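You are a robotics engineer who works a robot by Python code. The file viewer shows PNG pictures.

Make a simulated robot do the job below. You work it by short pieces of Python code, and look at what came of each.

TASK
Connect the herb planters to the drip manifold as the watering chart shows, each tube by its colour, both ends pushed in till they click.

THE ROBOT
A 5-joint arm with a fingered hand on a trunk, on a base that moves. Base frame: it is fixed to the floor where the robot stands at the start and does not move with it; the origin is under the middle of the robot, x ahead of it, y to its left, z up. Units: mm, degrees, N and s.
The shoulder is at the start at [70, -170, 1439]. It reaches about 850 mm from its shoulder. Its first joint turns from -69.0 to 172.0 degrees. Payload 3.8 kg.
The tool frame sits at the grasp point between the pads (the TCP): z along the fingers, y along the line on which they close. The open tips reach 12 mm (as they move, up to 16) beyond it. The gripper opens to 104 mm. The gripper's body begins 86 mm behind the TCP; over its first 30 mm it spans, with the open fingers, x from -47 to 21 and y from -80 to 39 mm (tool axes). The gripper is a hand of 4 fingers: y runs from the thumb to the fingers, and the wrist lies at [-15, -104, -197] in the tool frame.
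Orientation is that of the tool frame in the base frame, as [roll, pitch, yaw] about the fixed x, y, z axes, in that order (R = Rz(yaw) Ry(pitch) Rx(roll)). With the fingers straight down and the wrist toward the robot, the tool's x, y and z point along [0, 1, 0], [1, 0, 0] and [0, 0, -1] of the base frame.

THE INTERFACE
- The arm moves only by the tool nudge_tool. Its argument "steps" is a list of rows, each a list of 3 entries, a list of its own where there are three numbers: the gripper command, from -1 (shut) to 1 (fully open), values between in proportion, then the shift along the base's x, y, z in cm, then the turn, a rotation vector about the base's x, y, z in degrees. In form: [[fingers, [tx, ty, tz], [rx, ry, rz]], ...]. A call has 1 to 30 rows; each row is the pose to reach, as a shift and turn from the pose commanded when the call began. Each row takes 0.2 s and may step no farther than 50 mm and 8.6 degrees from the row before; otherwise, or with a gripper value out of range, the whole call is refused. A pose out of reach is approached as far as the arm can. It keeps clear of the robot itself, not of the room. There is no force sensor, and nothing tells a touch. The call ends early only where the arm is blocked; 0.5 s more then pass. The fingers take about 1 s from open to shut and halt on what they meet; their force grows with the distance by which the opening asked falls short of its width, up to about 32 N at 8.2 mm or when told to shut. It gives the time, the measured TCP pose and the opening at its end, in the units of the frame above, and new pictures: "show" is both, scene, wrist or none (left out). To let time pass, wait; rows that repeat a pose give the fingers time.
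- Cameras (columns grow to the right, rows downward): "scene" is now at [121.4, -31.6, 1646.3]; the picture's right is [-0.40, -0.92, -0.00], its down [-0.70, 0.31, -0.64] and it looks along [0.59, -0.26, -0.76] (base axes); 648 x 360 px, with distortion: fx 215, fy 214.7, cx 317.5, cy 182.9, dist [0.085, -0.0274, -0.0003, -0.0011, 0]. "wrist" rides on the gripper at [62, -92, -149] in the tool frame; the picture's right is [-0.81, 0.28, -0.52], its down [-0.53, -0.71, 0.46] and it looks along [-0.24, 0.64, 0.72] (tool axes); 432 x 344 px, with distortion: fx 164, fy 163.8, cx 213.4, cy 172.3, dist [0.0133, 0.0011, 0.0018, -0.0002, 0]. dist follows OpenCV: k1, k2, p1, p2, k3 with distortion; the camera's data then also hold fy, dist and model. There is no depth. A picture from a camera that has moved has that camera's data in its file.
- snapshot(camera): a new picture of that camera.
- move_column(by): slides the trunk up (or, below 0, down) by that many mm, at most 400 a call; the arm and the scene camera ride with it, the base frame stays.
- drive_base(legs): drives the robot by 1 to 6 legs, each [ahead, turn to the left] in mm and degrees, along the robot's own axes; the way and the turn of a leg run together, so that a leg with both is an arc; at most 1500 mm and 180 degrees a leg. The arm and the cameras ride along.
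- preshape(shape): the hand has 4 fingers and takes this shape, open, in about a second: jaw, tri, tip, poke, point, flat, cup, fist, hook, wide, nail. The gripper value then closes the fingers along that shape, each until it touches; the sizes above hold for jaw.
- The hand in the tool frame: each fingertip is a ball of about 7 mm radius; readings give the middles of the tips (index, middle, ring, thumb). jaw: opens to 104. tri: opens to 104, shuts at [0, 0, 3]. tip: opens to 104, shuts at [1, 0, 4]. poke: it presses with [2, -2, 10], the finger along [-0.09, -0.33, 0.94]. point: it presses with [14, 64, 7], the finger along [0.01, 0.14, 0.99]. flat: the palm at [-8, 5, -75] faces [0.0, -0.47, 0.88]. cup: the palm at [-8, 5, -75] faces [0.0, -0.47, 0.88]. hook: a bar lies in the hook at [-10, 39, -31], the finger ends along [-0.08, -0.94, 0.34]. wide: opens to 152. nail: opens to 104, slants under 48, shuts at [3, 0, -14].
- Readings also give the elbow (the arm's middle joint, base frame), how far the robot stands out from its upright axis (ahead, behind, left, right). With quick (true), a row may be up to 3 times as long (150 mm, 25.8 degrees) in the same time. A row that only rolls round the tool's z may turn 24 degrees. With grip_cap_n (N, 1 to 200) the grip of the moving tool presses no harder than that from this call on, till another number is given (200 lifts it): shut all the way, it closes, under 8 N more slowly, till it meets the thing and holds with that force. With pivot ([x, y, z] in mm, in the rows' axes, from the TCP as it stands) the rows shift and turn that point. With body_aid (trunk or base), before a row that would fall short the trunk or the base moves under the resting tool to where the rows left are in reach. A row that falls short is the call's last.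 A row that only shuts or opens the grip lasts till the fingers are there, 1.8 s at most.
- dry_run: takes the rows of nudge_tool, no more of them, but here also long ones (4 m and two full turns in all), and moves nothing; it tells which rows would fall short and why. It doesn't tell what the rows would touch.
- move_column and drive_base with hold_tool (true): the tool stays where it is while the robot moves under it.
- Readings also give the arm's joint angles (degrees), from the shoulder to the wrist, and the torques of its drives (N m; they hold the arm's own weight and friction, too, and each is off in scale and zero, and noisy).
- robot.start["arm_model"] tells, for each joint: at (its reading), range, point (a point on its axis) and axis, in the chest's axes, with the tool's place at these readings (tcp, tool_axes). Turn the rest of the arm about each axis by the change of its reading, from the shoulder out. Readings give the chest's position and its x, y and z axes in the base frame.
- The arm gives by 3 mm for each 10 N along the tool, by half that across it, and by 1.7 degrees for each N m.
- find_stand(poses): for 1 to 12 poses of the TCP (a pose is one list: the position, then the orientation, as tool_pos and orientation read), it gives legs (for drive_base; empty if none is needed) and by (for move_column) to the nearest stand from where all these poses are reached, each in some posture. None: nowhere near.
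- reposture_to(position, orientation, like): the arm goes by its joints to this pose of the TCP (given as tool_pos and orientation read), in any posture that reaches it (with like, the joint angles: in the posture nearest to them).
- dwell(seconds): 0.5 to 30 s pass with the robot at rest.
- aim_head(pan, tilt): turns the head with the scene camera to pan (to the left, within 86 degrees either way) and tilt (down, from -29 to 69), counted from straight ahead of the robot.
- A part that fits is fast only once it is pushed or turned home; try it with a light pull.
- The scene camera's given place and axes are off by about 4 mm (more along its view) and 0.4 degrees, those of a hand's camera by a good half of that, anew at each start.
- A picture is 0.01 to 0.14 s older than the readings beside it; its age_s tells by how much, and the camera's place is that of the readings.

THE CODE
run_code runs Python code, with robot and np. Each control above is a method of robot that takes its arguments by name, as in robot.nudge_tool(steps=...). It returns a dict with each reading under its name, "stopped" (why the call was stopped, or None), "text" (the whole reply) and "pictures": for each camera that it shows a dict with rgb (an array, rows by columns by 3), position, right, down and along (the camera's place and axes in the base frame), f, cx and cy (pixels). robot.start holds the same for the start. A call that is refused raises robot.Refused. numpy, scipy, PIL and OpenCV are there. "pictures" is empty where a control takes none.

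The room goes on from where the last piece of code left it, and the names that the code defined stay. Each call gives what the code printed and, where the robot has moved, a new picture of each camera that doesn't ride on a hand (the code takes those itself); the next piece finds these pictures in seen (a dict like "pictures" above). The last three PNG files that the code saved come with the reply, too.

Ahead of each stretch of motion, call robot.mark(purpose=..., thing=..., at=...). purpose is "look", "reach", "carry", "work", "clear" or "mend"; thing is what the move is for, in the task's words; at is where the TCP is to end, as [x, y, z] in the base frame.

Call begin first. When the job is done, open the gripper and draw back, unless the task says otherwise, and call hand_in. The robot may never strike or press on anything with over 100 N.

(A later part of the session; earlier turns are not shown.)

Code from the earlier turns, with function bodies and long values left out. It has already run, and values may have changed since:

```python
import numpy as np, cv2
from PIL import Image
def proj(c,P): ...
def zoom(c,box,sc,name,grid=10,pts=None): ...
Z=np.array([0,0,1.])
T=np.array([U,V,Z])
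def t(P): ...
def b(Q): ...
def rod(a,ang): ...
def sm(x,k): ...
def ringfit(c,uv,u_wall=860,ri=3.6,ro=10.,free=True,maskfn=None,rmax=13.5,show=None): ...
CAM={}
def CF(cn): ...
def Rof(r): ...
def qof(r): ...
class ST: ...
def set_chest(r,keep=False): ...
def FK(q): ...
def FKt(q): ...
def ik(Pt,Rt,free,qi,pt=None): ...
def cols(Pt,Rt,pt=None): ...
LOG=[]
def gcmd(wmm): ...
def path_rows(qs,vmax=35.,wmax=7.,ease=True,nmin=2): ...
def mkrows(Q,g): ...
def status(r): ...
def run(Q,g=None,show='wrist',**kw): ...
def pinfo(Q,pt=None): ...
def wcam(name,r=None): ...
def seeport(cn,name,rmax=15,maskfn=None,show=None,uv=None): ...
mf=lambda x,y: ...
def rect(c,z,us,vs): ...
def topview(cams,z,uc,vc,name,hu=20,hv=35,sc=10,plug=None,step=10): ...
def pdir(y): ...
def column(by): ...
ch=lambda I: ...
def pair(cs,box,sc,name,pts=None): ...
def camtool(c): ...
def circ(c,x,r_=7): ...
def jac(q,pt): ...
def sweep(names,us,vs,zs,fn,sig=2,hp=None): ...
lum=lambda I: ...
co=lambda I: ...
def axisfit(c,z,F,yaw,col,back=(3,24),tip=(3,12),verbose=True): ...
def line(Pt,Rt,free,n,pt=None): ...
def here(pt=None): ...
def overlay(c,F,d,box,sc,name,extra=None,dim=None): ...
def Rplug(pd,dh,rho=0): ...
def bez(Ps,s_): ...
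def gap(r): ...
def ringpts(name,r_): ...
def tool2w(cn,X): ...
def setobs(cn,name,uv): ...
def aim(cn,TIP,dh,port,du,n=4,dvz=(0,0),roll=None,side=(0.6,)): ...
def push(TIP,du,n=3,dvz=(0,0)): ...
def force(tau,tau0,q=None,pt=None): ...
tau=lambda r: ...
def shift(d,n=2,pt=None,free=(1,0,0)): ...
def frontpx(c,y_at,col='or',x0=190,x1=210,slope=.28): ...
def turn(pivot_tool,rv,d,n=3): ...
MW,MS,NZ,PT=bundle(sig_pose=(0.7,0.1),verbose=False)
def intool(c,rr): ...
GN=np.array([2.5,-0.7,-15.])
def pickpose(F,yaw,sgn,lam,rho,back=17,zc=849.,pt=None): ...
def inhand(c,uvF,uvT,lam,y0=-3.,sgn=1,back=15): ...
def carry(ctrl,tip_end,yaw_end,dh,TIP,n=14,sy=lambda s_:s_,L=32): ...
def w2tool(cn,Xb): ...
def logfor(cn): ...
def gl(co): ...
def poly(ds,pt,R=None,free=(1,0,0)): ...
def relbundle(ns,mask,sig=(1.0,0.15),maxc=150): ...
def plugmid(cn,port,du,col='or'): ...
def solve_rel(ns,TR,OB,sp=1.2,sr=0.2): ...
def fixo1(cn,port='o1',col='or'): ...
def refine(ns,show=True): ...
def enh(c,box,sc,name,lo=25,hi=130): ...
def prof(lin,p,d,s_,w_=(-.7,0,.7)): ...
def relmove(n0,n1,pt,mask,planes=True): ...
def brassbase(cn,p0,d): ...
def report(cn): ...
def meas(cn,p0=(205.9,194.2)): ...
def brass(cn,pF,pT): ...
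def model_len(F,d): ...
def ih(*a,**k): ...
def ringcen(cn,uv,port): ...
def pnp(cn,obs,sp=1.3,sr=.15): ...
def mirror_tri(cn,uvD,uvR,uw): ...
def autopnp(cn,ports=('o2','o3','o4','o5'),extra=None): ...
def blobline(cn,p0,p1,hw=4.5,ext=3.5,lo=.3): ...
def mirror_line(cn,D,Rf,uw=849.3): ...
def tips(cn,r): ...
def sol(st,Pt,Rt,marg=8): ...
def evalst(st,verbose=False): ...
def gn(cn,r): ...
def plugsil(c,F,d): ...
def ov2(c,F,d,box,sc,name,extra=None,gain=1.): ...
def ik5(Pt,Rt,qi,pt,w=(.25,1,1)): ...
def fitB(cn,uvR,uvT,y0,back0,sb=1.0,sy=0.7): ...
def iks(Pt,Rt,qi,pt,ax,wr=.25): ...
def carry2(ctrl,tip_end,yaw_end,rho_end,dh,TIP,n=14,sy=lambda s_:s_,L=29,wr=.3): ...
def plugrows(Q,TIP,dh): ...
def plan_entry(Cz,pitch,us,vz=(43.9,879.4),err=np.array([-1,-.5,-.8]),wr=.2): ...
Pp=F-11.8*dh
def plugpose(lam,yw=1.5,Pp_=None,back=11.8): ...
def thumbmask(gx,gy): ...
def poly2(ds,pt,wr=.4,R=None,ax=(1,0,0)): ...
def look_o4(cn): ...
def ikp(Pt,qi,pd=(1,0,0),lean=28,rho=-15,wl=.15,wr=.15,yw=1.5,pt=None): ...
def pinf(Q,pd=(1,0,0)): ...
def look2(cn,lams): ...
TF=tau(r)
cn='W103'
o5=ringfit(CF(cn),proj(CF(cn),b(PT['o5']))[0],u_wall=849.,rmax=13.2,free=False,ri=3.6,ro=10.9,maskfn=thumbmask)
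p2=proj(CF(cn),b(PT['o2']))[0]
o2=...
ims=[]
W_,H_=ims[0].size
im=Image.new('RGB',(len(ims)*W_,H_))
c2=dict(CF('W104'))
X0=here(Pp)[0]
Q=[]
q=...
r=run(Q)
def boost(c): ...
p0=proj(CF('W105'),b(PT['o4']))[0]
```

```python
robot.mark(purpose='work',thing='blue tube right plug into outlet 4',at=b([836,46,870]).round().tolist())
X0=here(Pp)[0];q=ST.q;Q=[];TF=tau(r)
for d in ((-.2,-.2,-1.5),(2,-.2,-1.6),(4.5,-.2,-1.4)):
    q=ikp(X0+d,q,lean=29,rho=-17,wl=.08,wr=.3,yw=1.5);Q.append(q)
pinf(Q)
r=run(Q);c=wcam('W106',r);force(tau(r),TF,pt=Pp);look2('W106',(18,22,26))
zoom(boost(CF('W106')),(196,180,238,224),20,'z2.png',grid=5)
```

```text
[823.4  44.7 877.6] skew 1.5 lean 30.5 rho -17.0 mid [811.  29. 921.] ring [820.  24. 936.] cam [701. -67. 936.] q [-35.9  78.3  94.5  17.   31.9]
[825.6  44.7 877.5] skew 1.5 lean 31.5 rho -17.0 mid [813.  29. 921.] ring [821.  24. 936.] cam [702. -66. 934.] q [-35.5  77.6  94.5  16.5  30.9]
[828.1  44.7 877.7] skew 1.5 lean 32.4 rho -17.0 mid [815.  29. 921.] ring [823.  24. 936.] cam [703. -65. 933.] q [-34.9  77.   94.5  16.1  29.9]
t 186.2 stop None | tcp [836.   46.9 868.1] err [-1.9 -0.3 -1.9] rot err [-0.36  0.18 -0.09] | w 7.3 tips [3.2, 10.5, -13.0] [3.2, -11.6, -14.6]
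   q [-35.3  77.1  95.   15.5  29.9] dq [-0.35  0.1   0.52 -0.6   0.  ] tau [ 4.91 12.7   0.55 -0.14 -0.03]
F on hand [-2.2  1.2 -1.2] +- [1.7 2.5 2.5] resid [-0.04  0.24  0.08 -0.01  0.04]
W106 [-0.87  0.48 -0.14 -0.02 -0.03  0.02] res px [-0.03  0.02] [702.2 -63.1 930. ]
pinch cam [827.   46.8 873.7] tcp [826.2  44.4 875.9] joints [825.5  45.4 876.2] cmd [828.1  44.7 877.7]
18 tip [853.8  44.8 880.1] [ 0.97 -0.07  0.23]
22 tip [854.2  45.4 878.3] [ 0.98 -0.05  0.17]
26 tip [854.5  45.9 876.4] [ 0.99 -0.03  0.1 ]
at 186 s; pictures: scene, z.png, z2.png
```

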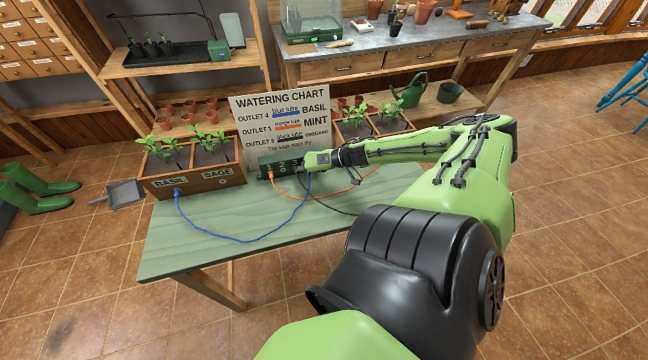

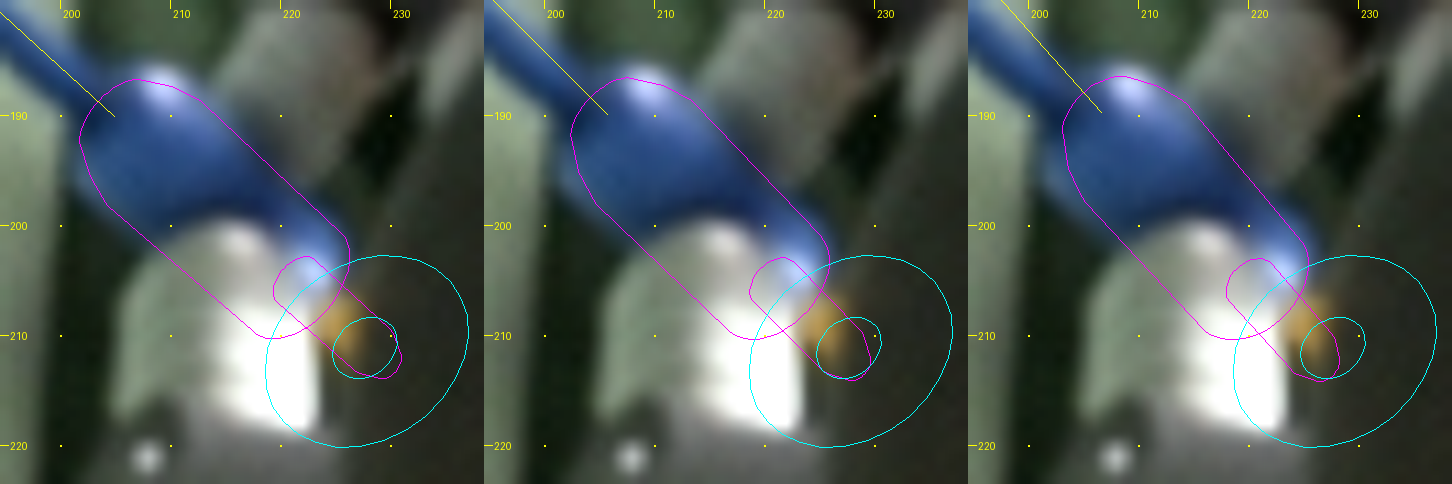

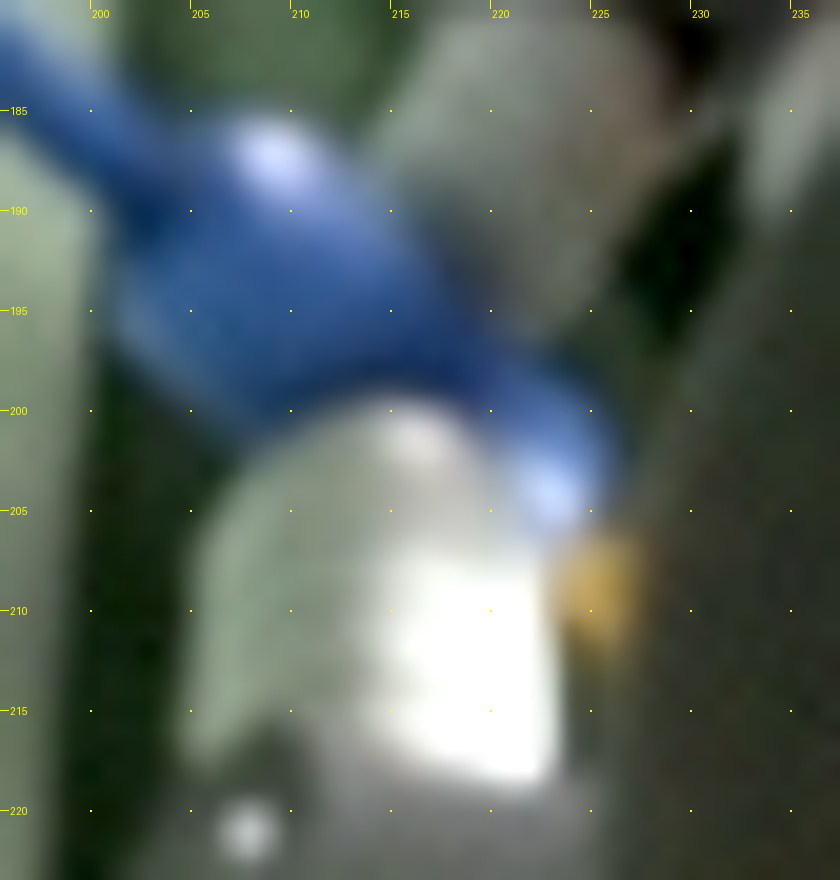

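```python
for i,(q,C,h,rr) in enumerate(LOG):
    if 'tool_pos' not in rr or rr['time_s']<118: continue
    Rr=T@Rof(rr);ft=np.array(rr['fingertips']);mid=(ft[0]+ft[3])/2
    X=t(rr['tool_pos'])+Rr@GN
    if X[0]<800 or abs(X[2]-880)>12: continue
    print(i,rr['time_s'],'GN',X.round(1),'lean',round(np.degrees(np.arcsin(Rr[0,2]))),'rho',round(-np.degrees(np.arcsin(Rr[2,1]))),'tau',tau(rr).round(2),'gap',round(gap(rr),1),'mid',mid.round(1))
```

```text
74 118.1 GN [822.6  87.6 888.3] lean 18 rho -8 tau [ 3.56 16.24  2.36  0.51  0.07] gap 20.1 mid [  4.   -1.8 -14.8]
75 119.1 GN [820.1  85.9 887.5] lean 18 rho -7 tau [ 1.5  15.58  1.69 -0.03  0.03] gap 19.9 mid [  3.4  -2.4 -14.7]
76 120.0 GN [821.2  84.6 885.3] lean 18 rho -7 tau [ 2.   15.46  2.01  0.34  0.1 ] gap 20.9 mid [  4.2  -2.6 -13.9]
77 120.7 GN [821.8  84.2 883.4] lean 18 rho -7 tau [ 2.24 15.91  1.85  0.24  0.11] gap 20.7 mid [  3.6  -2.8 -14.6]
78 122.3 GN [801.4  90.7 880.6] lean 30 rho 2 tau [-1.05 13.87  1.03 -0.28  0.02] gap 21.1 mid [  4.6  -1.5 -14.9]
87 133.3 GN [808.   86.5 882.1] lean 31 rho 1 tau [-0.15 13.45  1.01 -0.32 -0.07] gap 23.4 mid [  2.4  -1.5 -14.4]
88 134.6 GN [817.   88.9 885.8] lean 32 rho 1 tau [ 1.75 15.9   2.44  0.23  0.05] gap 23.4 mid [  2.4  -1.5 -14.4]
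89 135.6 GN [820.   89.4 885.4] lean 31 rho 1 tau [ 3.64 17.34  3.63  0.71  0.13] gap 22.5 mid [  4.6  -2.1 -14.4]
90 137.1 GN [808.7  87.5 883. ] lean 31 rho 2 tau [ 0.18 13.28  1.1  -0.27 -0.02] gap 22.7 mid [  4.   -2.  -13.8]
91 138.4 GN [813.4  87.3 885.5] lean 13 rho -10 tau [ 0.79 14.94  1.39 -0.23  0.05] gap 23.5 mid [  4.3  -2.3 -13.6]
92 139.7 GN [824.1  86.4 885.6] lean 13 rho -10 tau [ 1.72 15.63  2.18 -0.19  0.05] gap 23.0 mid [  4.   -2.1 -13.4]
93 142.6 GN [830.5  87.  885.8] lean 13 rho -10 tau [ 5.87 16.69  3.81  0.68  0.08] gap 22.5 mid [  3.3  -1.8 -14.2]
94 144.3 GN [831.1  88.3 886.2] lean 13 rho -10 tau [ 1.9  14.52  1.47 -0.26 -0.02] gap 38.7 mid [  2.   -0.2 -14.6]
95 145.3 GN [815.3  88.  880.3] lean 13 rho -10 tau [ 2.22 14.35  1.38 -0.32 -0.05] gap 38.7 mid [  2.   -0.2 -14.6]
96 147.0 GN [812.9  88.4 880.6] lean 13 rho -10 tau [ 2.96 15.24  3.33  0.35  0.08] gap 19.1 mid [  3.4  -2.  -16. ]
97 148.6 GN [821.2  87.2 880.5] lean 12 rho -9 tau [11.19 20.61  6.76  2.53  0.3 ] gap 18.6 mid [  1.8  -0.3 -14.8]
98 150.4 GN [820.5  88.5 880. ] lean 12 rho -10 tau [ 2.97 14.52  1.65 -0.23 -0.05] gap 41.0 mid [  1.8  -0.2 -14.4]
111 178.1 GN [814.7  42.1 882.6] lean 26 rho -12 tau [ 5.7  12.54  0.69  0.33  0.09] gap 22.0 mid [  2.4  -0.7 -14.2]
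112 179.5 GN [819.3  42.8 876.9] lean 29 rho -14 tau [ 5.1  12.37  1.28  0.33  0.05] gap 22.0 mid [  2.4  -0.7 -14.2]
113 180.6 GN [824.4  44.2 877.8] lean 31 rho -22 tau [ 4.69 12.83  1.03 -0.18  0.  ] gap 22.0 mid [  2.4  -0.7 -14.2]
114 181.7 GN [823.5  44.5 882.3] lean 30 rho -20 tau [ 5.82 14.12  0.24  0.03 -0.03] gap 22.3 mid [  2.8  -0.8 -14.4]
115 182.8 GN [828.7  43.5 882.3] lean 34 rho -19 tau [11.3  16.71 -1.63 -1.57 -0.23] gap 23.9 mid [  4.4  -1.1 -13.8]
116 183.6 GN [826.1  42.5 883.2] lean 32 rho -19 tau [ 6.620e+00  1.441e+01 -1.280e+00 -6.200e-01  1.000e-02] gap 22.4 mid [  4.2  -0.4 -13.8]
117 184.6 GN [822.1  40.8 880.8] lean 28 rho -16 tau [ 4.92 12.69  1.4   0.42  0.1 ] gap 22.9 mid [  3.   -0.1 -13.6]
118 185.1 GN [822.1  43.3 881.9] lean 29 rho -17 tau [ 4.11 11.81  1.39  0.26  0.02] gap 21.8 mid [  3.   -0.7 -13.6]
119 186.2 GN [825.8  43.2 878.9] lean 32 rho -17 tau [ 4.91 12.7   0.55 -0.14 -0.03] gap 22.1 mid [  3.2  -0.5 -13.8]
at 186 s; pictures: none, as the robot has not moved
```

```python
X0=here(Pp)[0];q=ST.q;Q=[]
for s_ in (.33,.67,1):
    q=ikp(X0+np.array([-.2,-1.7,6.8])*s_,q,lean=29,rho=-17,wl=.08,wr=.3,yw=1.5);Q.append(q)
pinf(Q)
r=run(Q);c=wcam('W107',r);force(tau(r),TF,pt=Pp)
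def look3(cn,inss=(0,3,6),port='o4',pt=None):
    pt=Pp if pt is None else pt
    NZ.pop(cn,None);obs={}
    obs['o5']=ringfit(CF(cn),proj(CF(cn),b(PT['o5']))[0],u_wall=849.,rmax=13.2,free=False,ri=3.6,ro=10.9,maskfn=thumbmask)[0]
    pnp(cn,obs);r=ST.r
    a=np.array([t(tool2w(cn,pt)[0]),t(r['tool_pos'])+T@Rof(r)@pt,(lambda P,R:P+R@pt)(*FKt(qof(r)))]);print('pinch cam/tcp/joints',a.round(1).tolist(),a.mean(0).round(1),'cmd',here(pt)[0].round(1))
    ims=[];c2=boost(CF(cn))
    for ins in inss:
        ov2(c2,b(PT[port]+[ins-15.8,0,0]),T.T@np.array([1.,0,0]),(198,180,234,222),13,'z.png',extra=[ringpts(port,r_) for r_ in (3.5,11)],gain=1.);ims.append(Image.open('z.png').copy())
    W_,H_=ims[0].size;im=Image.new('RGB',(len(ims)*W_,H_))
    for i,x in enumerate(ims): im.paste(x,(i*W_,0))
    im.save('z.png')
look3('W107')
```

```text
[828.   44.1 880. ] skew 1.5 lean 31.3 rho -17.0 mid [815.  29. 923.] ring [824.  24. 938.] cam [704. -67. 937.] q [-35.4  78.2  94.2  16.9  31.5]
[827.9  43.5 882.3] skew 1.5 lean 30.1 rho -17.0 mid [816.  28. 926.] ring [825.  23. 940.] cam [706. -68. 942.] q [-35.8  79.3  93.9  17.8  33.2]
[827.9  43.  884.5] skew 1.5 lean 28.9 rho -17.0 mid [817.  27. 928.] ring [826.  22. 943.] cam [708. -69. 946.] q [-36.2  80.4  93.5  18.8  34.7]
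t 187.3 stop None | tcp [832.7  45.3 874.1] err [-4.5 -0.3 -2.1] rot err [-0.38  0.29  0.16] | w 6.1 tips [3.2, 10.5, -13.0] [3.2, -11.6, -14.6]
   q [-36.7  80.5  94.   18.2  34.6] dq [-0.52  0.07  0.47 -0.57 -0.12] tau [ 6.91 13.91 -0.76 -0.39 -0.04]
F on hand [-2.7  5.6 -7.9] +- [1.4 2.3 2.2] resid [ 0.32  0.06 -0.01 -0.02  0.1 ]
W107 [-0.78  0.2  -0.04 -0.01 -0.03  0.01] res px [-0.03  0.01] [705.9 -67.6 944. ]
pinch cam/tcp/joints [[824.9, 44.5, 880.1], [823.5, 42.6, 882.5], [824.6, 42.8, 881.6]] [824.3  43.3 881.4] cmd [827.9  43.  884.5]
at 187 s; pictures: scene, z.png
```

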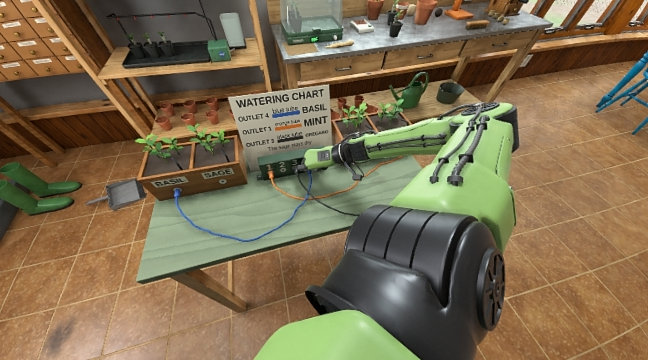

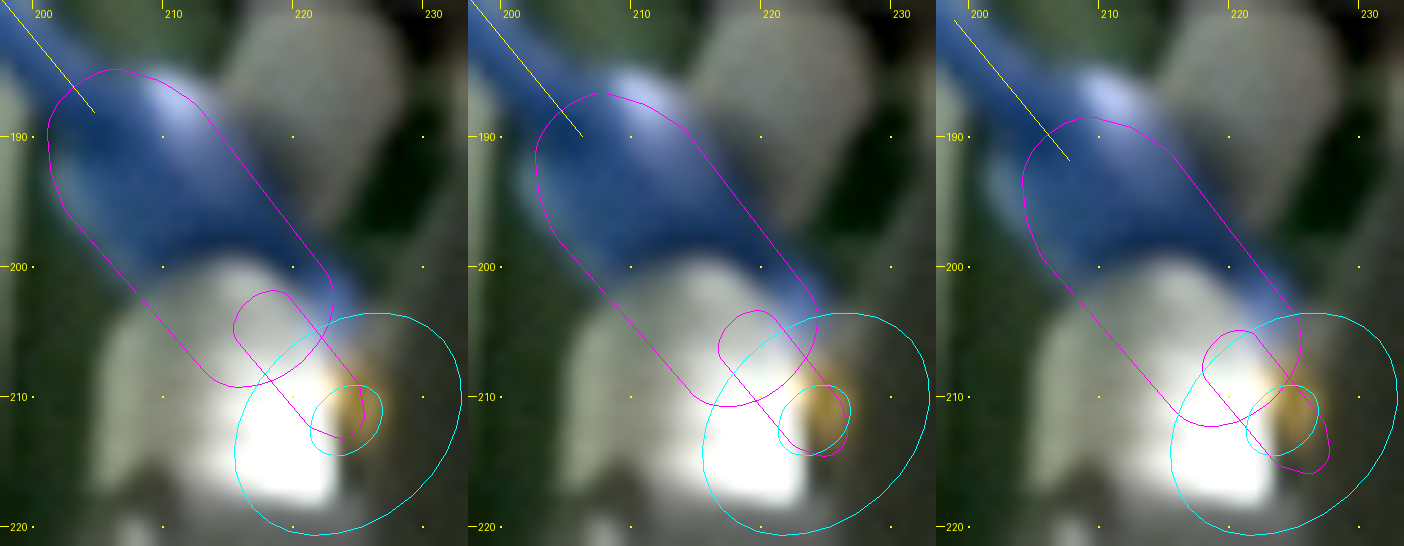

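```python
robot.mark(purpose='mend',thing='blue tube right plug, re-aim at outlet 4',at=b([827,46,874]).round().tolist())
X0=here(Pp)[0];q=ST.q;Q=[]
for du in (-3,-5.5,-8):
    q=ikp(X0+[du,.6,-.2],q,lean=29,rho=-17,wl=.4,wr=.08,yw=.5);Q.append(q)
pinf(Q)
```

```text
[824.9  43.6 884.3] skew 0.5 lean 28.6 rho -17.6 mid [814.  27. 928.] ring [824.  22. 942.] cam [707. -72. 945.] q [-36.2  80.1  93.1  20.4  34.1]
[822.4  43.6 884.3] skew 0.4 lean 27.8 rho -19.8 mid [813.  26. 928.] ring [822.  20. 941.] cam [706. -75. 942.] q [-35.6  78.8  91.9  23.2  34.4]
[819.9  43.6 884.3] skew 0.3 lean 27.2 rho -22.4 mid [811.  24. 927.] ring [820.  18. 940.] cam [705. -78. 938.] q [-34.8  77.1  90.5  26.2  34.5]
at 187 s; pictures: none, as the robot has not moved
```

```python
q=ST.q;Q=[]
for du in (-3,-5.5,-8):
    q=ikp(X0+[du,.7,-.2],q,lean=29,rho=-17,wl=.08,wr=.3,yw=.5);Q.append(q)
pinf(Q)
r=run(Q);c=wcam('W108',r);force(tau(r),TF,pt=Pp);look2('W108',(22,26,30))
zoom(boost(CF('W108')),(196,180,238,224),20,'z2.png',grid=5)
p0=proj(CF('W108'),b(PT['o4']))[0];print(p0,[(proj(CF('W108'),b(PT['o4']+e))[0]-p0).round(2) for e in np.eye(3)])
```

```text
[824.9  43.7 884.3] skew 0.5 lean 28.6 rho -17.0 mid [814.  28. 928.] ring [824.  23. 942.] cam [707. -71. 946.] q [-36.5  80.7  93.5  19.7  34.3]
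[822.4  43.7 884.3] skew 0.5 lean 27.5 rho -17.0 mid [813.  28. 928.] ring [822.  23. 942.] cam [706. -71. 948.] q [-37.   81.3  93.5  20.3  35.4]
[819.9  43.7 884.3] skew 0.5 lean 26.5 rho -17.0 mid [811.  28. 929.] ring [821.  23. 942.] cam [706. -72. 950.] q [-37.5  81.9  93.4  20.9  36.4]
t 188.6 stop None | tcp [825.7  45.5 873.1] err [-3.2 -1.1 -2.6] rot err [-0.35  0.43 -0.15] | w 7.3 tips [2.9, 10.1, -13.9] [3.2, -11.6, -14.6]
   q [-37.9  81.9  93.8  20.4  36.5] dq [-0.42 -0.01  0.39 -0.55  0.14] tau [ 4.16 12.4   1.03  0.37  0.03]
F on hand [ 1.9  3.6 -4.2] +- [1.2 2.2 2.1] resid [-0.13  0.17  0.04 -0.   -0.  ]
W108 [-0.35 -1.18  0.62  0.05 -0.02  0.  ] res px [-0.01 -0.04] [703.2 -71.2 948.2]
pinch cam [817.3  43.9 880.7] tcp [816.8  42.7 881.8] joints [817.   43.4 881.6] cmd [819.9  43.7 884.3]
22 tip [844.8  43.7 882.7] [ 1.   -0.01  0.07]
26 tip [844.9  44.2 880.8] [1.   0.01 0.01]
30 tip [844.9  44.8 879. ] [ 1.    0.03 -0.06]
[227.39664785 215.28279555] [array([0.39, 0.45]), array([-0.04, -0.72]), array([ 0.77, -0.25])]
at 189 s; pictures: scene, z.png, z2.png
```

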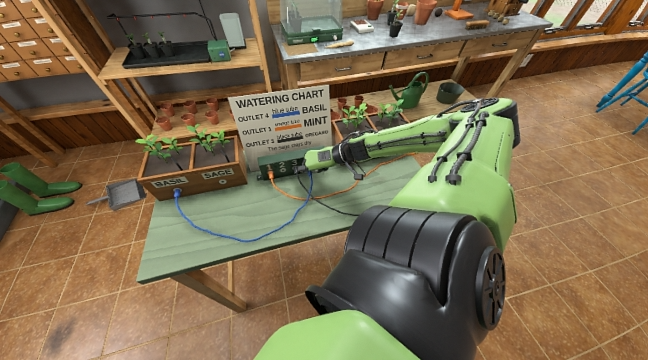

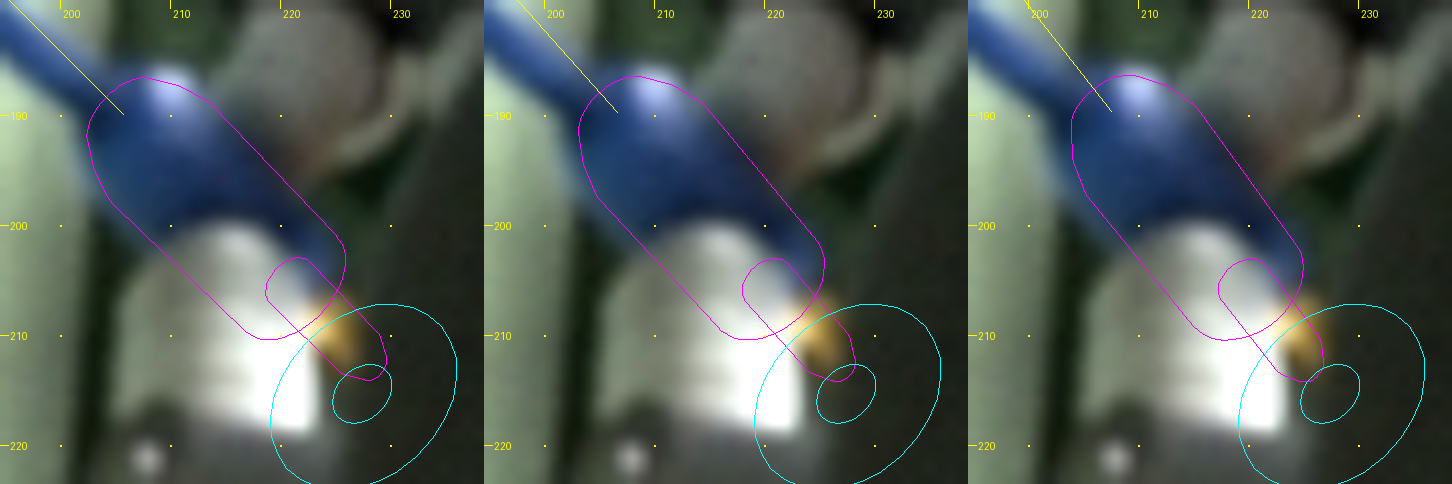

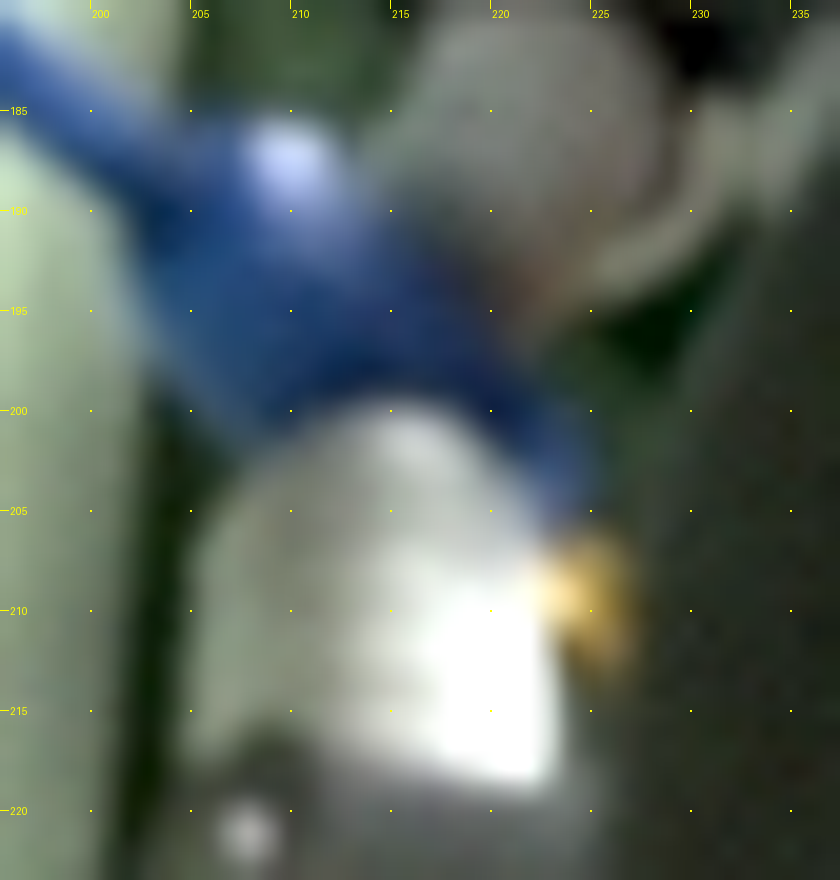

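```python
def chroma(c):
    im=(c['rgb'].astype(float)/255)**2.2;S=im.sum(2)+1e-3
    return (im[...,2]-(im[...,0]+im[...,1])/2)/S,(im[...,0]-im[...,2])
def chim(c):
    im=c['rgb'].astype(float);bl=(im[...,2]-(im[...,0]+im[...,1])/2)/(im.sum(2)+20)*4.2;ye=(im[...,0]-im[...,2]-8)/70
    c2=dict(c);c2['rgb']=(np.stack([ye,ye*.8+im.mean(2)/500,bl],-1).clip(0,1)*255).astype('uint8');return c2
ims=[]
for cn,lam,sh in (('W108',24,-1.7),('W107',26,-1.7),('W106',18,-1.7)):
    F_,d_=plugpose(lam,yw=.5);F_=F_+sh*d_;Xw,Rw=tool2w(cn,F_);print(cn,t(Xw+15.8*Rw@d_).round(1),(T@Rw@d_).round(2))
    ov2(chim(CF(cn)),Xw,Rw@d_,(198,180,234,222),13,'z.png',extra=[ringpts('o4',r_) for r_ in (3.5,11)],gain=1.);ims.append(Image.open('z.png').copy())
def row(ims,name='z.png'):
    W_,H_=ims[0].size;im=Image.new('RGB',(len(ims)*W_,H_))
    for i,x in enumerate(ims): im.paste(x,(i*W_,0))
    im.save(name)
row(ims)
```

```text
W108 [843.2  43.5 881.6] [ 1.   -0.02  0.03]
W107 [850.8  43.8 881. ] [ 1.   -0.03  0.04]
W106 [852.1  44.5 879.5] [ 0.97 -0.09  0.23]
at 189 s; pictures: z.png
```

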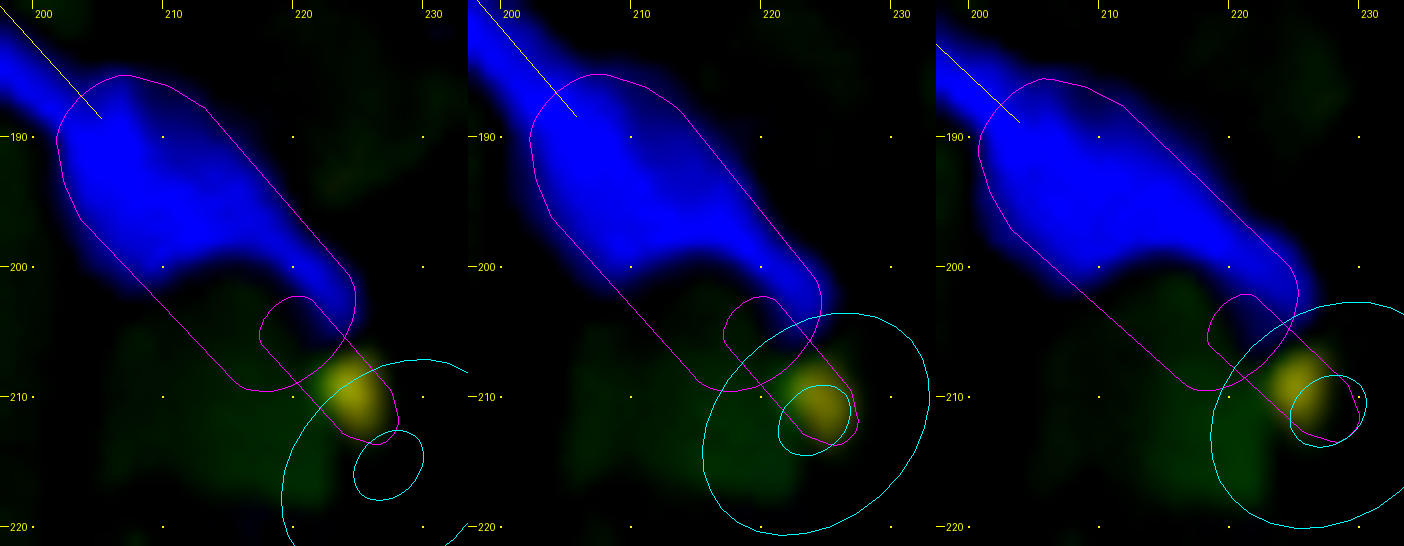

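```python
F,dh=plugpose(24,yw=.5);F=F-1.7*dh;TIP=F+15.8*dh
Xc=here(TIP)[0];print(Xc)
goal=Xc+[4.2,1.3,-2.9]
r=column(-11)
def ikt(Xt,qi,rho=-17,yw=.5,lean=25): return ikp(np.array(Xt,float),qi,lean=lean,rho=rho,wl=.06,wr=.3,yw=yw,pt=TIP)
q1=ikt(goal,ST.q);X1=here(TIP)[0];q=ST.q;Q=[]
for s_ in (.4,.8,1):
    q=ikt(X1+(goal-X1)*s_,q);Q.append(q)
plugrows(Q,TIP,dh);pinf(Q)
r=run(Q);c=wcam('W109',r)
def look4(cn,poses):
    NZ.pop(cn,None);obs={}
    obs['o5']=ringfit(CF(cn),proj(CF(cn),b(PT['o5']))[0],u_wall=849.,rmax=13.2,free=False,ri=3.6,ro=10.9,maskfn=thumbmask)[0]
    pnp(cn,obs);r=ST.r;ims=[]
    for F_,d_ in poses:
        tp=F_+15.8*d_;a=np.array([t(tool2w(cn,tp)[0]),t(r['tool_pos'])+T@Rof(r)@tp,(lambda P,R:P+R@tp)(*FKt(qof(r)))]);ry=a[0]-t(CF(cn)['position']);ry/=np.linalg.norm(ry);s_=(a.mean(0)-a[0])@ry
        Xw,Rw=tool2w(cn,F_);print('tip',a.round(1).tolist(),'fused',(a[0]+s_*ry).round(1),'dir',(T@Rw@d_).round(2),'cmd',here(tp)[0].round(1))
        ov2(chim(CF(cn)),Xw,Rw@d_,(198,180,234,222),13,'z.png',extra=[ringpts('o4',r_) for r_ in (3.5,11)],gain=1.);ims.append(Image.open('z.png').copy())
    zoom(boost(CF(cn)),(198,180,234,222),13,'z.png');ims.append(Image.open('z.png').copy());row(ims)
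def pp_(lam,sh=-1.7,yw=.5):
    F_,d_=plugpose(lam,yw=yw);return F_+sh*d_,d_
look4('W109',[pp_(24),pp_(20)])
```

```text
[845.74840406  43.34371746 885.38564748]
t 189.4 stop None | tcp [826.5  46.8 862.4] err [-2.4  0.2 -2.3] rot err [-0.35  0.43 -0.05] | w 7.1 tips [2.9, 10.1, -13.9] [3.9, -12.2, -14.3]
   q [-37.9  82.   93.9  20.3  36.5] dq [-0.42  0.09  0.49 -0.65  0.14] tau [ 4.15 11.49  1.19  0.29 -0.04]
   chest [244.3, 47.4, 1239.6] [ 245.2   48.2 1240. ]
[847.  44. 878.] yaw -0.5 pitch 1.7 rho -17 cam [709. -72. 944.] q [-38.  83.  93.  22.  38.]
[849.  44. 881.] yaw -0.3 pitch 1.0 rho -17 cam [711. -72. 949.] q [-38.  84.  93.  22.  39.]
[850.  45. 882.] yaw -0.2 pitch 0.7 rho -17 cam [713. -72. 951.] q [-38.  84.  93.  23.  39.]
[821.5  44.1 876.9] skew 0.5 lean 25.7 rho -17.0 mid [813.  28. 921.] ring [824.  23. 935.] cam [709. -72. 944.] q [-37.6  82.9  93.1  21.5  37.7]
[823.2  44.5 880.4] skew 0.5 lean 25.1 rho -17.0 mid [816.  29. 925.] ring [826.  24. 938.] cam [711. -72. 949.] q [-37.6  83.8  92.9  22.2  38.9]
[824.1  44.7 882.2] skew 0.5 lean 24.7 rho -17.0 mid [817.  29. 927.] ring [827.  24. 940.] cam [713. -72. 951.] q [-37.6  84.3  92.7  22.5  39.5]
t 190.5 stop None | tcp [830.8  47.1 870.5] err [-1.9 -0.6 -2.8] rot err [-0.53  0.1  -0.1 ] | w 7.3 tips [4.3, 10.5, -14.0] [3.9, -12.2, -14.3]
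   q [-38.   84.1  93.2  21.7  39.1] dq [-0.39 -0.16  0.5  -0.8  -0.39] tau [ 5.81 11.88  0.92  0.2   0.02]
W109 [-0.49 -0.9   0.49  0.04 -0.02  0.01] res px [-0.02 -0.03] [711.  -70.7 948.2]
tip [[848.2, 45.4, 878.1], [848.1, 44.1, 879.7], [847.3, 44.3, 879.1]] fused [847.5  44.8 878.5] dir [ 1.   -0.    0.01] cmd [849.9  44.6 882.5]
tip [[848.1, 44.9, 879.9], [848.0, 43.5, 881.4], [847.2, 43.8, 880.9]] fused [847.4  44.2 880.2] dir [ 1.   -0.02  0.08] cmd [849.9  44.1 884.2]
at 191 s; pictures: scene, z.png
```

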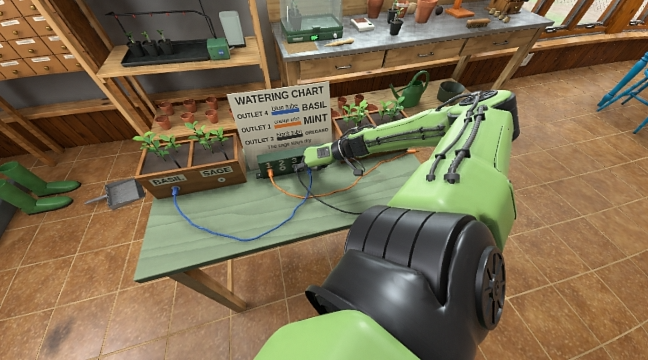

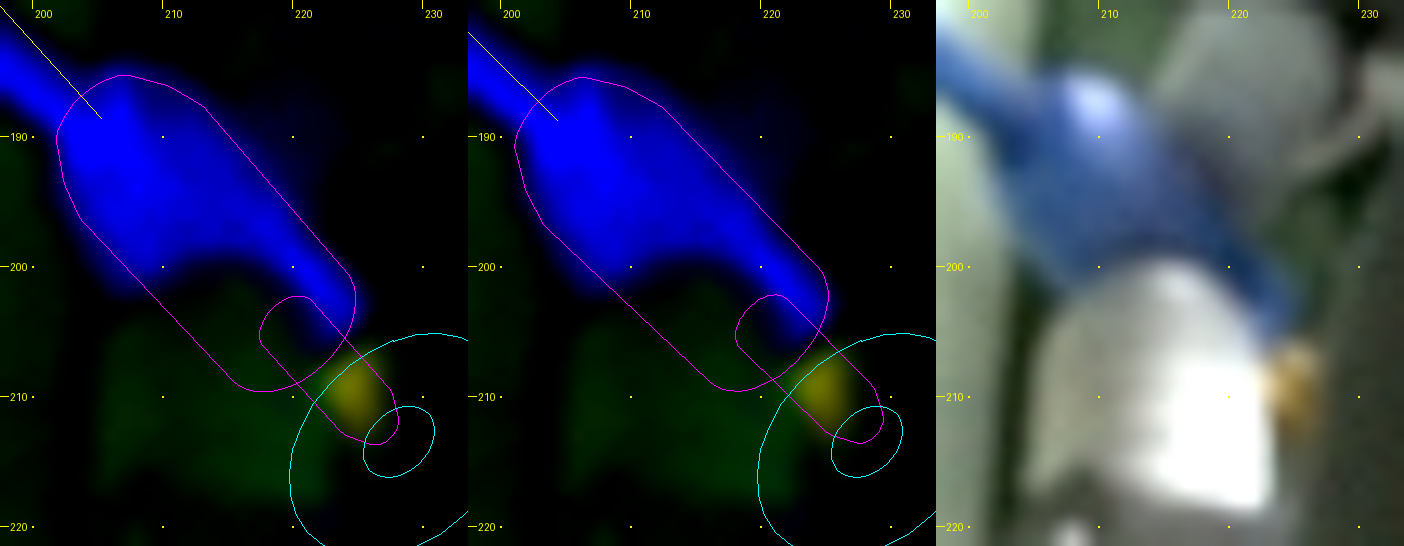

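```python
robot.mark(purpose='work',thing='blue tube right plug into outlet 4',at=b([836,46,871]).round().tolist())
TF=tau(r);X1=here(TIP)[0];q=ST.q;Q=[]
for d in ((1.8,-.3,.3),(3.6,-.3,.4),(5.5,-.3,.4)):
    q=ikt(X1+d,q);Q.append(q)
plugrows(Q,TIP,dh)
r=run(Q);c=wcam('W110',r);force(tau(r),TF);look4('W110',[pp_(24,-2.2),pp_(27,-2.2)])
```

```text
[852.  44. 883.] yaw -0.4 pitch 1.4 rho -17 cam [713. -72. 950.] q [-37.  84.  93.  22.  39.]
[854.  44. 883.] yaw -0.7 pitch 2.3 rho -17 cam [713. -71. 948.] q [-37.  83.  93.  21.  38.]
[855.  44. 883.] yaw -1.0 pitch 3.3 rho -17 cam [714. -70. 946.] q [-36.  83.  93.  21.  37.]
t 191.6 stop None | tcp [833.4  47.4 871.4] err [-5.3 -0.3 -1.5] rot err [-0.31  0.21  0.16] | w 6.1 tips [2.3, 10.1, -12.9] [3.9, -12.2, -14.3]
   q [-37.   82.5  93.6  20.1  36.4] dq [-0.54 -0.07  0.61 -0.59 -0.34] tau [ 7.81e+00  1.34e+01 -8.00e-01 -7.30e-01 -1.00e-02]
F on hand [-5.8 -0.   0.5] +- [1.8 2.6 2.5] resid [ 0.56  0.66  0.03 -0.02  0.13]
W110 [-0.36 -0.59  0.32  0.03 -0.01  0.  ] res px [-0.01 -0.02] [709.  -69.5 943.3]
tip [[849.6, 45.3, 879.0], [849.7, 44.1, 881.3], [850.7, 44.9, 879.3]] fused [849.4  45.1 879.1] dir [ 1.   -0.01  0.05] cmd [854.9  44.4 882.9]
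tip [[849.6, 45.7, 877.8], [849.8, 44.5, 880.0], [850.7, 45.3, 878.0]] fused [849.4  45.5 877.9] dir [1. 0. 0.] cmd [855.   44.7 881.6]
at 192 s; pictures: scene, z.png
```

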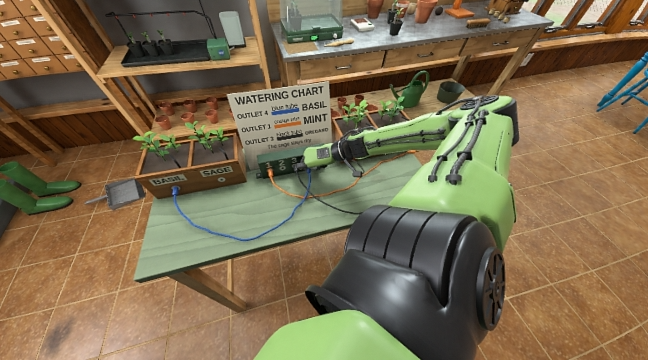

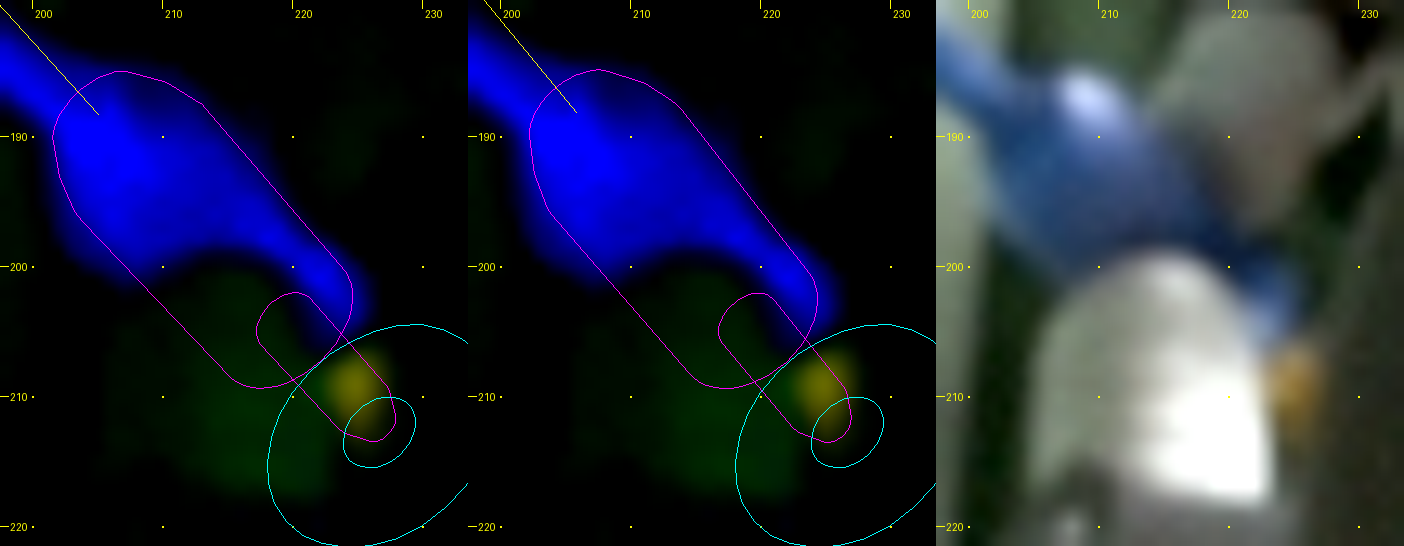

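```python
for i,(q,C,h,rr) in enumerate(LOG):
    if i<110: continue
    Rr=T@Rof(rr);ft=np.array(rr['fingertips']);P=t(rr['tool_pos'])
    print(i,rr['time_s'],'pinch',(P+Rr@Pp).round(1),'lean',round(np.degrees(np.arcsin(Rr[0,2])),1),'tau',tau(rr).round(2),'mid',ft[1],'ring',ft[2],'K',(P+Rr@np.array([-28,15,-40.])).round(1))
print([ (i,rr['time_s'],rr['fingertips'][1:3], (T@Rof(rr))[0].round(2).tolist(),t(rr['tool_pos']).round(0).tolist()) for i,(q,C,h,rr) in enumerate(LOG) if 'tool_pos' in rr and 30<i<62 and t(rr['tool_pos'])[0]>815])
s=robot.snapshot(camera='scene')['pictures']['scene'];CAM['S110']=s;zoom(s,(280,140,350,190),14,'z.png')
```

```text
110 177.2 pinch [814.7  43.  919.5] lean 26.5 tau [ 5.47 11.68  0.98  0.32  0.08] mid [ -9.2  -2.6 -58. ] ring [-24.6  -3.1 -66.7] K [830.9  49.7 961.1]
111 178.1 pinch [814.6  43.1 879.5] lean 26.5 tau [ 5.7  12.54  0.69  0.33  0.09] mid [ -9.2  -2.6 -58. ] ring [-24.6  -3.1 -66.7] K [830.9  49.9 921.1]
112 179.5 pinch [819.5  43.9 873.9] lean 29.4 tau [ 5.1  12.37  1.28  0.33  0.05] mid [ -9.2  -2.6 -58. ] ring [-24.6  -3.1 -66.7] K [834.1  48.6 916.2]
113 180.6 pinch [824.7  45.7 874.9] lean 31.4 tau [ 4.69 12.83  1.03 -0.18  0.  ] mid [ -9.2  -2.6 -58. ] ring [-24.6  -3.1 -66.7] K [838.3  43.7 917.9]
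114 181.7 pinch [823.7  45.9 879.4] lean 30.1 tau [ 5.82 14.12  0.24  0.03 -0.03] mid [ -9.2  -2.6 -58. ] ring [-24.6  -3.1 -66.7] K [837.8  46.3 922.2]
115 182.8 pinch [829.1  44.9 879.4] lean 34.0 tau [11.3  16.71 -1.63 -1.57 -0.23] mid [ -9.2  -2.6 -58. ] ring [-24.9  -5.  -67.1] K [840.3  45.9 923. ]
116 183.6 pinch [826.4  43.9 880.3] lean 31.6 tau [ 6.620e+00  1.441e+01 -1.280e+00 -6.200e-01  1.000e-02] mid [ -9.2  -2.6 -58. ] ring [-24.6  -4.7 -66.8] K [839.2  45.2 923.5]
117 184.6 pinch [822.2  42.  877.8] lean 28.4 tau [ 4.92 12.69  1.4   0.42  0.1 ] mid [ -8.5  -2.1 -59.4] ring [-24.4  -4.9 -65.9] K [837.5  45.1 920.1]
118 185.1 pinch [822.3  44.5 878.9] lean 29.3 tau [ 4.11 11.81  1.39  0.26  0.02] mid [ -8.5  -2.1 -59.4] ring [-24.4  -4.9 -65.9] K [836.9  47.5 921.5]
119 186.2 pinch [826.2  44.4 875.9] lean 32.3 tau [ 4.91 12.7   0.55 -0.14 -0.03] mid [ -8.5  -2.1 -59.4] ring [-24.4  -4.9 -65.9] K [838.7  47.2 919.1]
120 187.3 pinch [823.5  42.6 882.5] lean 28.6 tau [ 6.91 13.91 -0.76 -0.39 -0.04] mid [ -8.8  -1.8 -58. ] ring [-24.4  -4.9 -65.9] K [838.5  45.6 924.8]
121 188.6 pinch [816.8  42.7 881.8] lean 26.1 tau [ 4.16 12.4   1.03  0.37  0.03] mid [ -9.2  -2.3 -59. ] ring [-24.4  -4.9 -65.9] K [833.4  46.  923.6]
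122 189.4 pinch [817.6  43.9 871.1] lean 26.1 tau [ 4.15 11.49  1.19  0.29 -0.04] mid [ -9.2  -2.3 -59. ] ring [-24.4  -4.9 -65.9] K [834.2  47.3 912.9]
123 190.5 pinch [822.2  44.2 879.4] lean 24.6 tau [ 5.81 11.88  0.92  0.2   0.02] mid [ -9.2  -2.3 -59. ] ring [-24.4  -4.9 -65.9] K [839.8  47.8 920.8]
124 191.6 pinch [824.4  44.5 879.9] lean 27.3 tau [ 7.81e+00  1.34e+01 -8.00e-01 -7.30e-01 -1.00e-02] mid [ -9.3  -1.6 -58.8] ring [-24.4  -4.9 -65.9] K [840.1  47.8 922. ]
[(42, 76.0, [[-7.7, -3.6, -59.0], [-25.0, -3.8, -65.1]], [0.98, -0.05, 0.16], [821.0, 472.0, 866.0]), (43, 77.0, [[-7.7, -3.6, -59.0], [-25.0, -3.8, -65.1]], [0.98, -0.06, 0.17], [827.0, 472.0, 865.0]), (44, 78.1, [[-7.7, -3.6, -59.0], [-25.0, -3.8, -65.1]], [0.98, -0.06, 0.16], [833.0, 472.0, 866.0]), (45, 79.4, [[-7.7, -3.6, -59.0], [-24.8, -4.2, -65.5]], [0.98, -0.05, 0.16], [825.0, 473.0, 866.0]), (46, 80.5, [[-7.7, -3.6, -59.0], [-25.2, -4.2, -65.0]], [0.98, -0.06, 0.16], [829.0, 472.0, 865.0]), (47, 82.1, [[-8.7, -3.4, -48.6], [-24.6, -6.8, -55.8]], [0.98, -0.06, 0.16], [828.0, 474.0, 865.0]), (48, 83.1, [[-9.0, -3.6, -46.9], [-24.5, -7.0, -54.8]], [0.99, 0.02, 0.15], [815.0, 473.0, 866.0]), (50, 86.2, [[-9.7, -2.4, -58.3], [-25.0, -3.3, -66.1]], [0.98, -0.08, 0.17], [822.0, 473.0, 864.0]), (51, 86.9, [[-9.7, -2.4, -58.3], [-25.0, -3.3, -66.1]], [0.98, -0.08, 0.17], [821.0, 473.0, 864.0]), (52, 88.1, [[-9.0, -4.0, -46.8], [-24.8, -7.1, -55.5]], [0.98, -0.08, 0.17], [820.0, 473.0, 863.0]), (61, 104.7, [[-8.8, -1.8, -58.9], [-24.2, -3.2, -66.5]], [0.97, 0.04, 0.23], [821.0, 80.0, 865.0])]
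at 192 s; pictures: z.png
```

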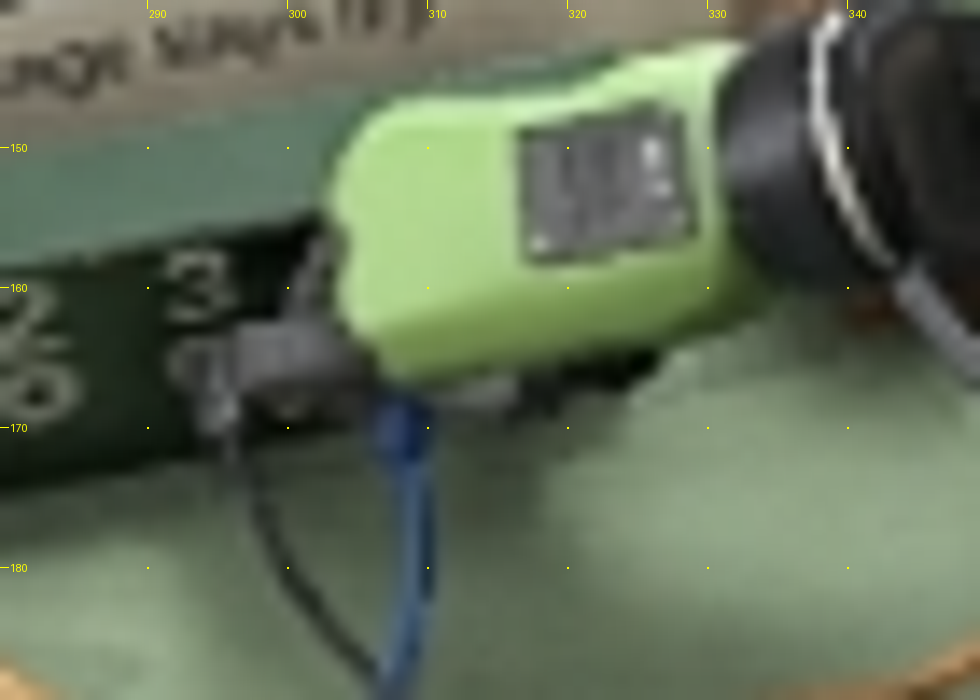

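```python
def cmpf(i,i0,pts):
    q,C,h,rr=LOG[i];d=tau(rr)-tau(LOG[i0][3]);dq=qof(rr)-q-(qof(LOG[i0][3])-LOG[i0][0]);print(i,'dtau',d.round(2),'ddq',dq.round(2))
    sC,sh,sRC=ST.C.copy(),ST.h,ST.RC.copy();ST.C=C;ST.h=h;ST.RC=rod(Z,np.radians(h))
    for nm,pt in pts.items():
        J=jac(q,np.array(pt,float));print('   ',nm,'per -10 N u',(10*J[0]).round(2),' +10 v',(-10*J[1]).round(2),' +10 z',(-10*J[2]).round(2))
    ST.C,ST.h,ST.RC=sC,sh,sRC
pts={'tip':TIP,'K':[-36,15,-36],'K2':[-36,35,-45]}
cmpf(115,112,pts);cmpf(124,123,pts);cmpf(120,123,pts);cmpf(119,112,{});cmpf(113,112,{})
cmpf(97,95,{'pinch':GN});cmpf(93,92,{'pinch':GN})
```

```text
115 dtau [ 6.2   4.34 -2.91 -1.9  -0.28] ddq [ 0.23 -1.44  0.39 -0.4  -1.47]
    tip per -10 N u [ 2.91  1.82 -2.59 -1.35 -0.27]  +10 v [-2.19 -0.26 -4.13 -1.61 -0.04]  +10 z [-3.95 -2.47 -1.21 -0.71  0.21]
    K per -10 N u [ 2.59  1.61 -2.55 -1.31  0.05]  +10 v [-1.95 -0.51 -3.85 -1.34  0.12]  +10 z [-3.93 -2.43 -1.23 -0.73  0.16]
    K2 per -10 N u [ 2.48  1.45 -2.67 -1.43  0.23]  +10 v [-1.87 -0.57 -3.74 -1.22  0.17]  +10 z [-3.99 -2.3  -1.33 -0.83  0.05]
124 dtau [ 2.    1.52 -1.72 -0.93 -0.03] ddq [-0.14  0.09  0.11  0.21  0.05]
    tip per -10 N u [ 2.85  1.7  -2.95 -1.52 -0.29]  +10 v [-2.15 -0.6  -3.95 -1.49 -0.02]  +10 z [-3.91 -2.33 -0.79 -0.58  0.19]
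    K per -10 N u [ 2.53  1.49 -2.87 -1.45  0.04]  +10 v [-1.9  -0.85 -3.72 -1.26  0.13]  +10 z [-3.92 -2.3  -0.81 -0.6   0.16]
    K2 per -10 N u [ 2.42  1.32 -2.97 -1.55  0.23]  +10 v [-1.82 -0.91 -3.61 -1.15  0.16]  +10 z [-3.99 -2.17 -0.91 -0.7   0.07]
120 dtau [ 1.1   2.03 -1.68 -0.59 -0.06] ddq [-0.12  0.24 -0.03  0.23  0.26]
    tip per -10 N u [ 2.91  1.76 -2.84 -1.45 -0.29]  +10 v [-2.19 -0.51 -4.02 -1.55 -0.03]  +10 z [-3.88 -2.35 -0.92 -0.61  0.19]
    K per -10 N u [ 2.59  1.54 -2.78 -1.39  0.04]  +10 v [-1.95 -0.76 -3.78 -1.31  0.13]  +10 z [-3.89 -2.31 -0.94 -0.63  0.16]
    K2 per -10 N u [ 2.48  1.38 -2.88 -1.5   0.23]  +10 v [-1.87 -0.83 -3.67 -1.2   0.16]  +10 z [-3.96 -2.19 -1.05 -0.74  0.07]
119 dtau [-0.19  0.33 -0.73 -0.47 -0.08] ddq [ 0.09 -0.26  0.12 -0.2  -0.04]
113 dtau [-0.41  0.46 -0.25 -0.51 -0.05] ddq [-0.01 -0.37 -0.35  0.38 -0.41]
97 dtau [8.97 6.26 5.38 2.85 0.35] ddq [-1.33 -0.06  0.5   0.38  1.21]
    pinch per -10 N u [4.96 3.08 3.32 1.86 0.23]  +10 v [-2.75  4.62 -3.16 -0.94  0.13]  +10 z [-1.45 -5.42 -0.77  0.25 -0.18]
93 dtau [4.15 1.06 1.63 0.87 0.03] ddq [-0.65  0.02  0.32 -0.11  0.19]
    pinch per -10 N u [4.91 3.32 3.12 1.78 0.24]  +10 v [-2.73  4.24 -3.41 -1.09  0.11]  +10 z [-1.46 -5.39 -0.71  0.24 -0.18]
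at 192 s; pictures: none, as the robot has not moved
```

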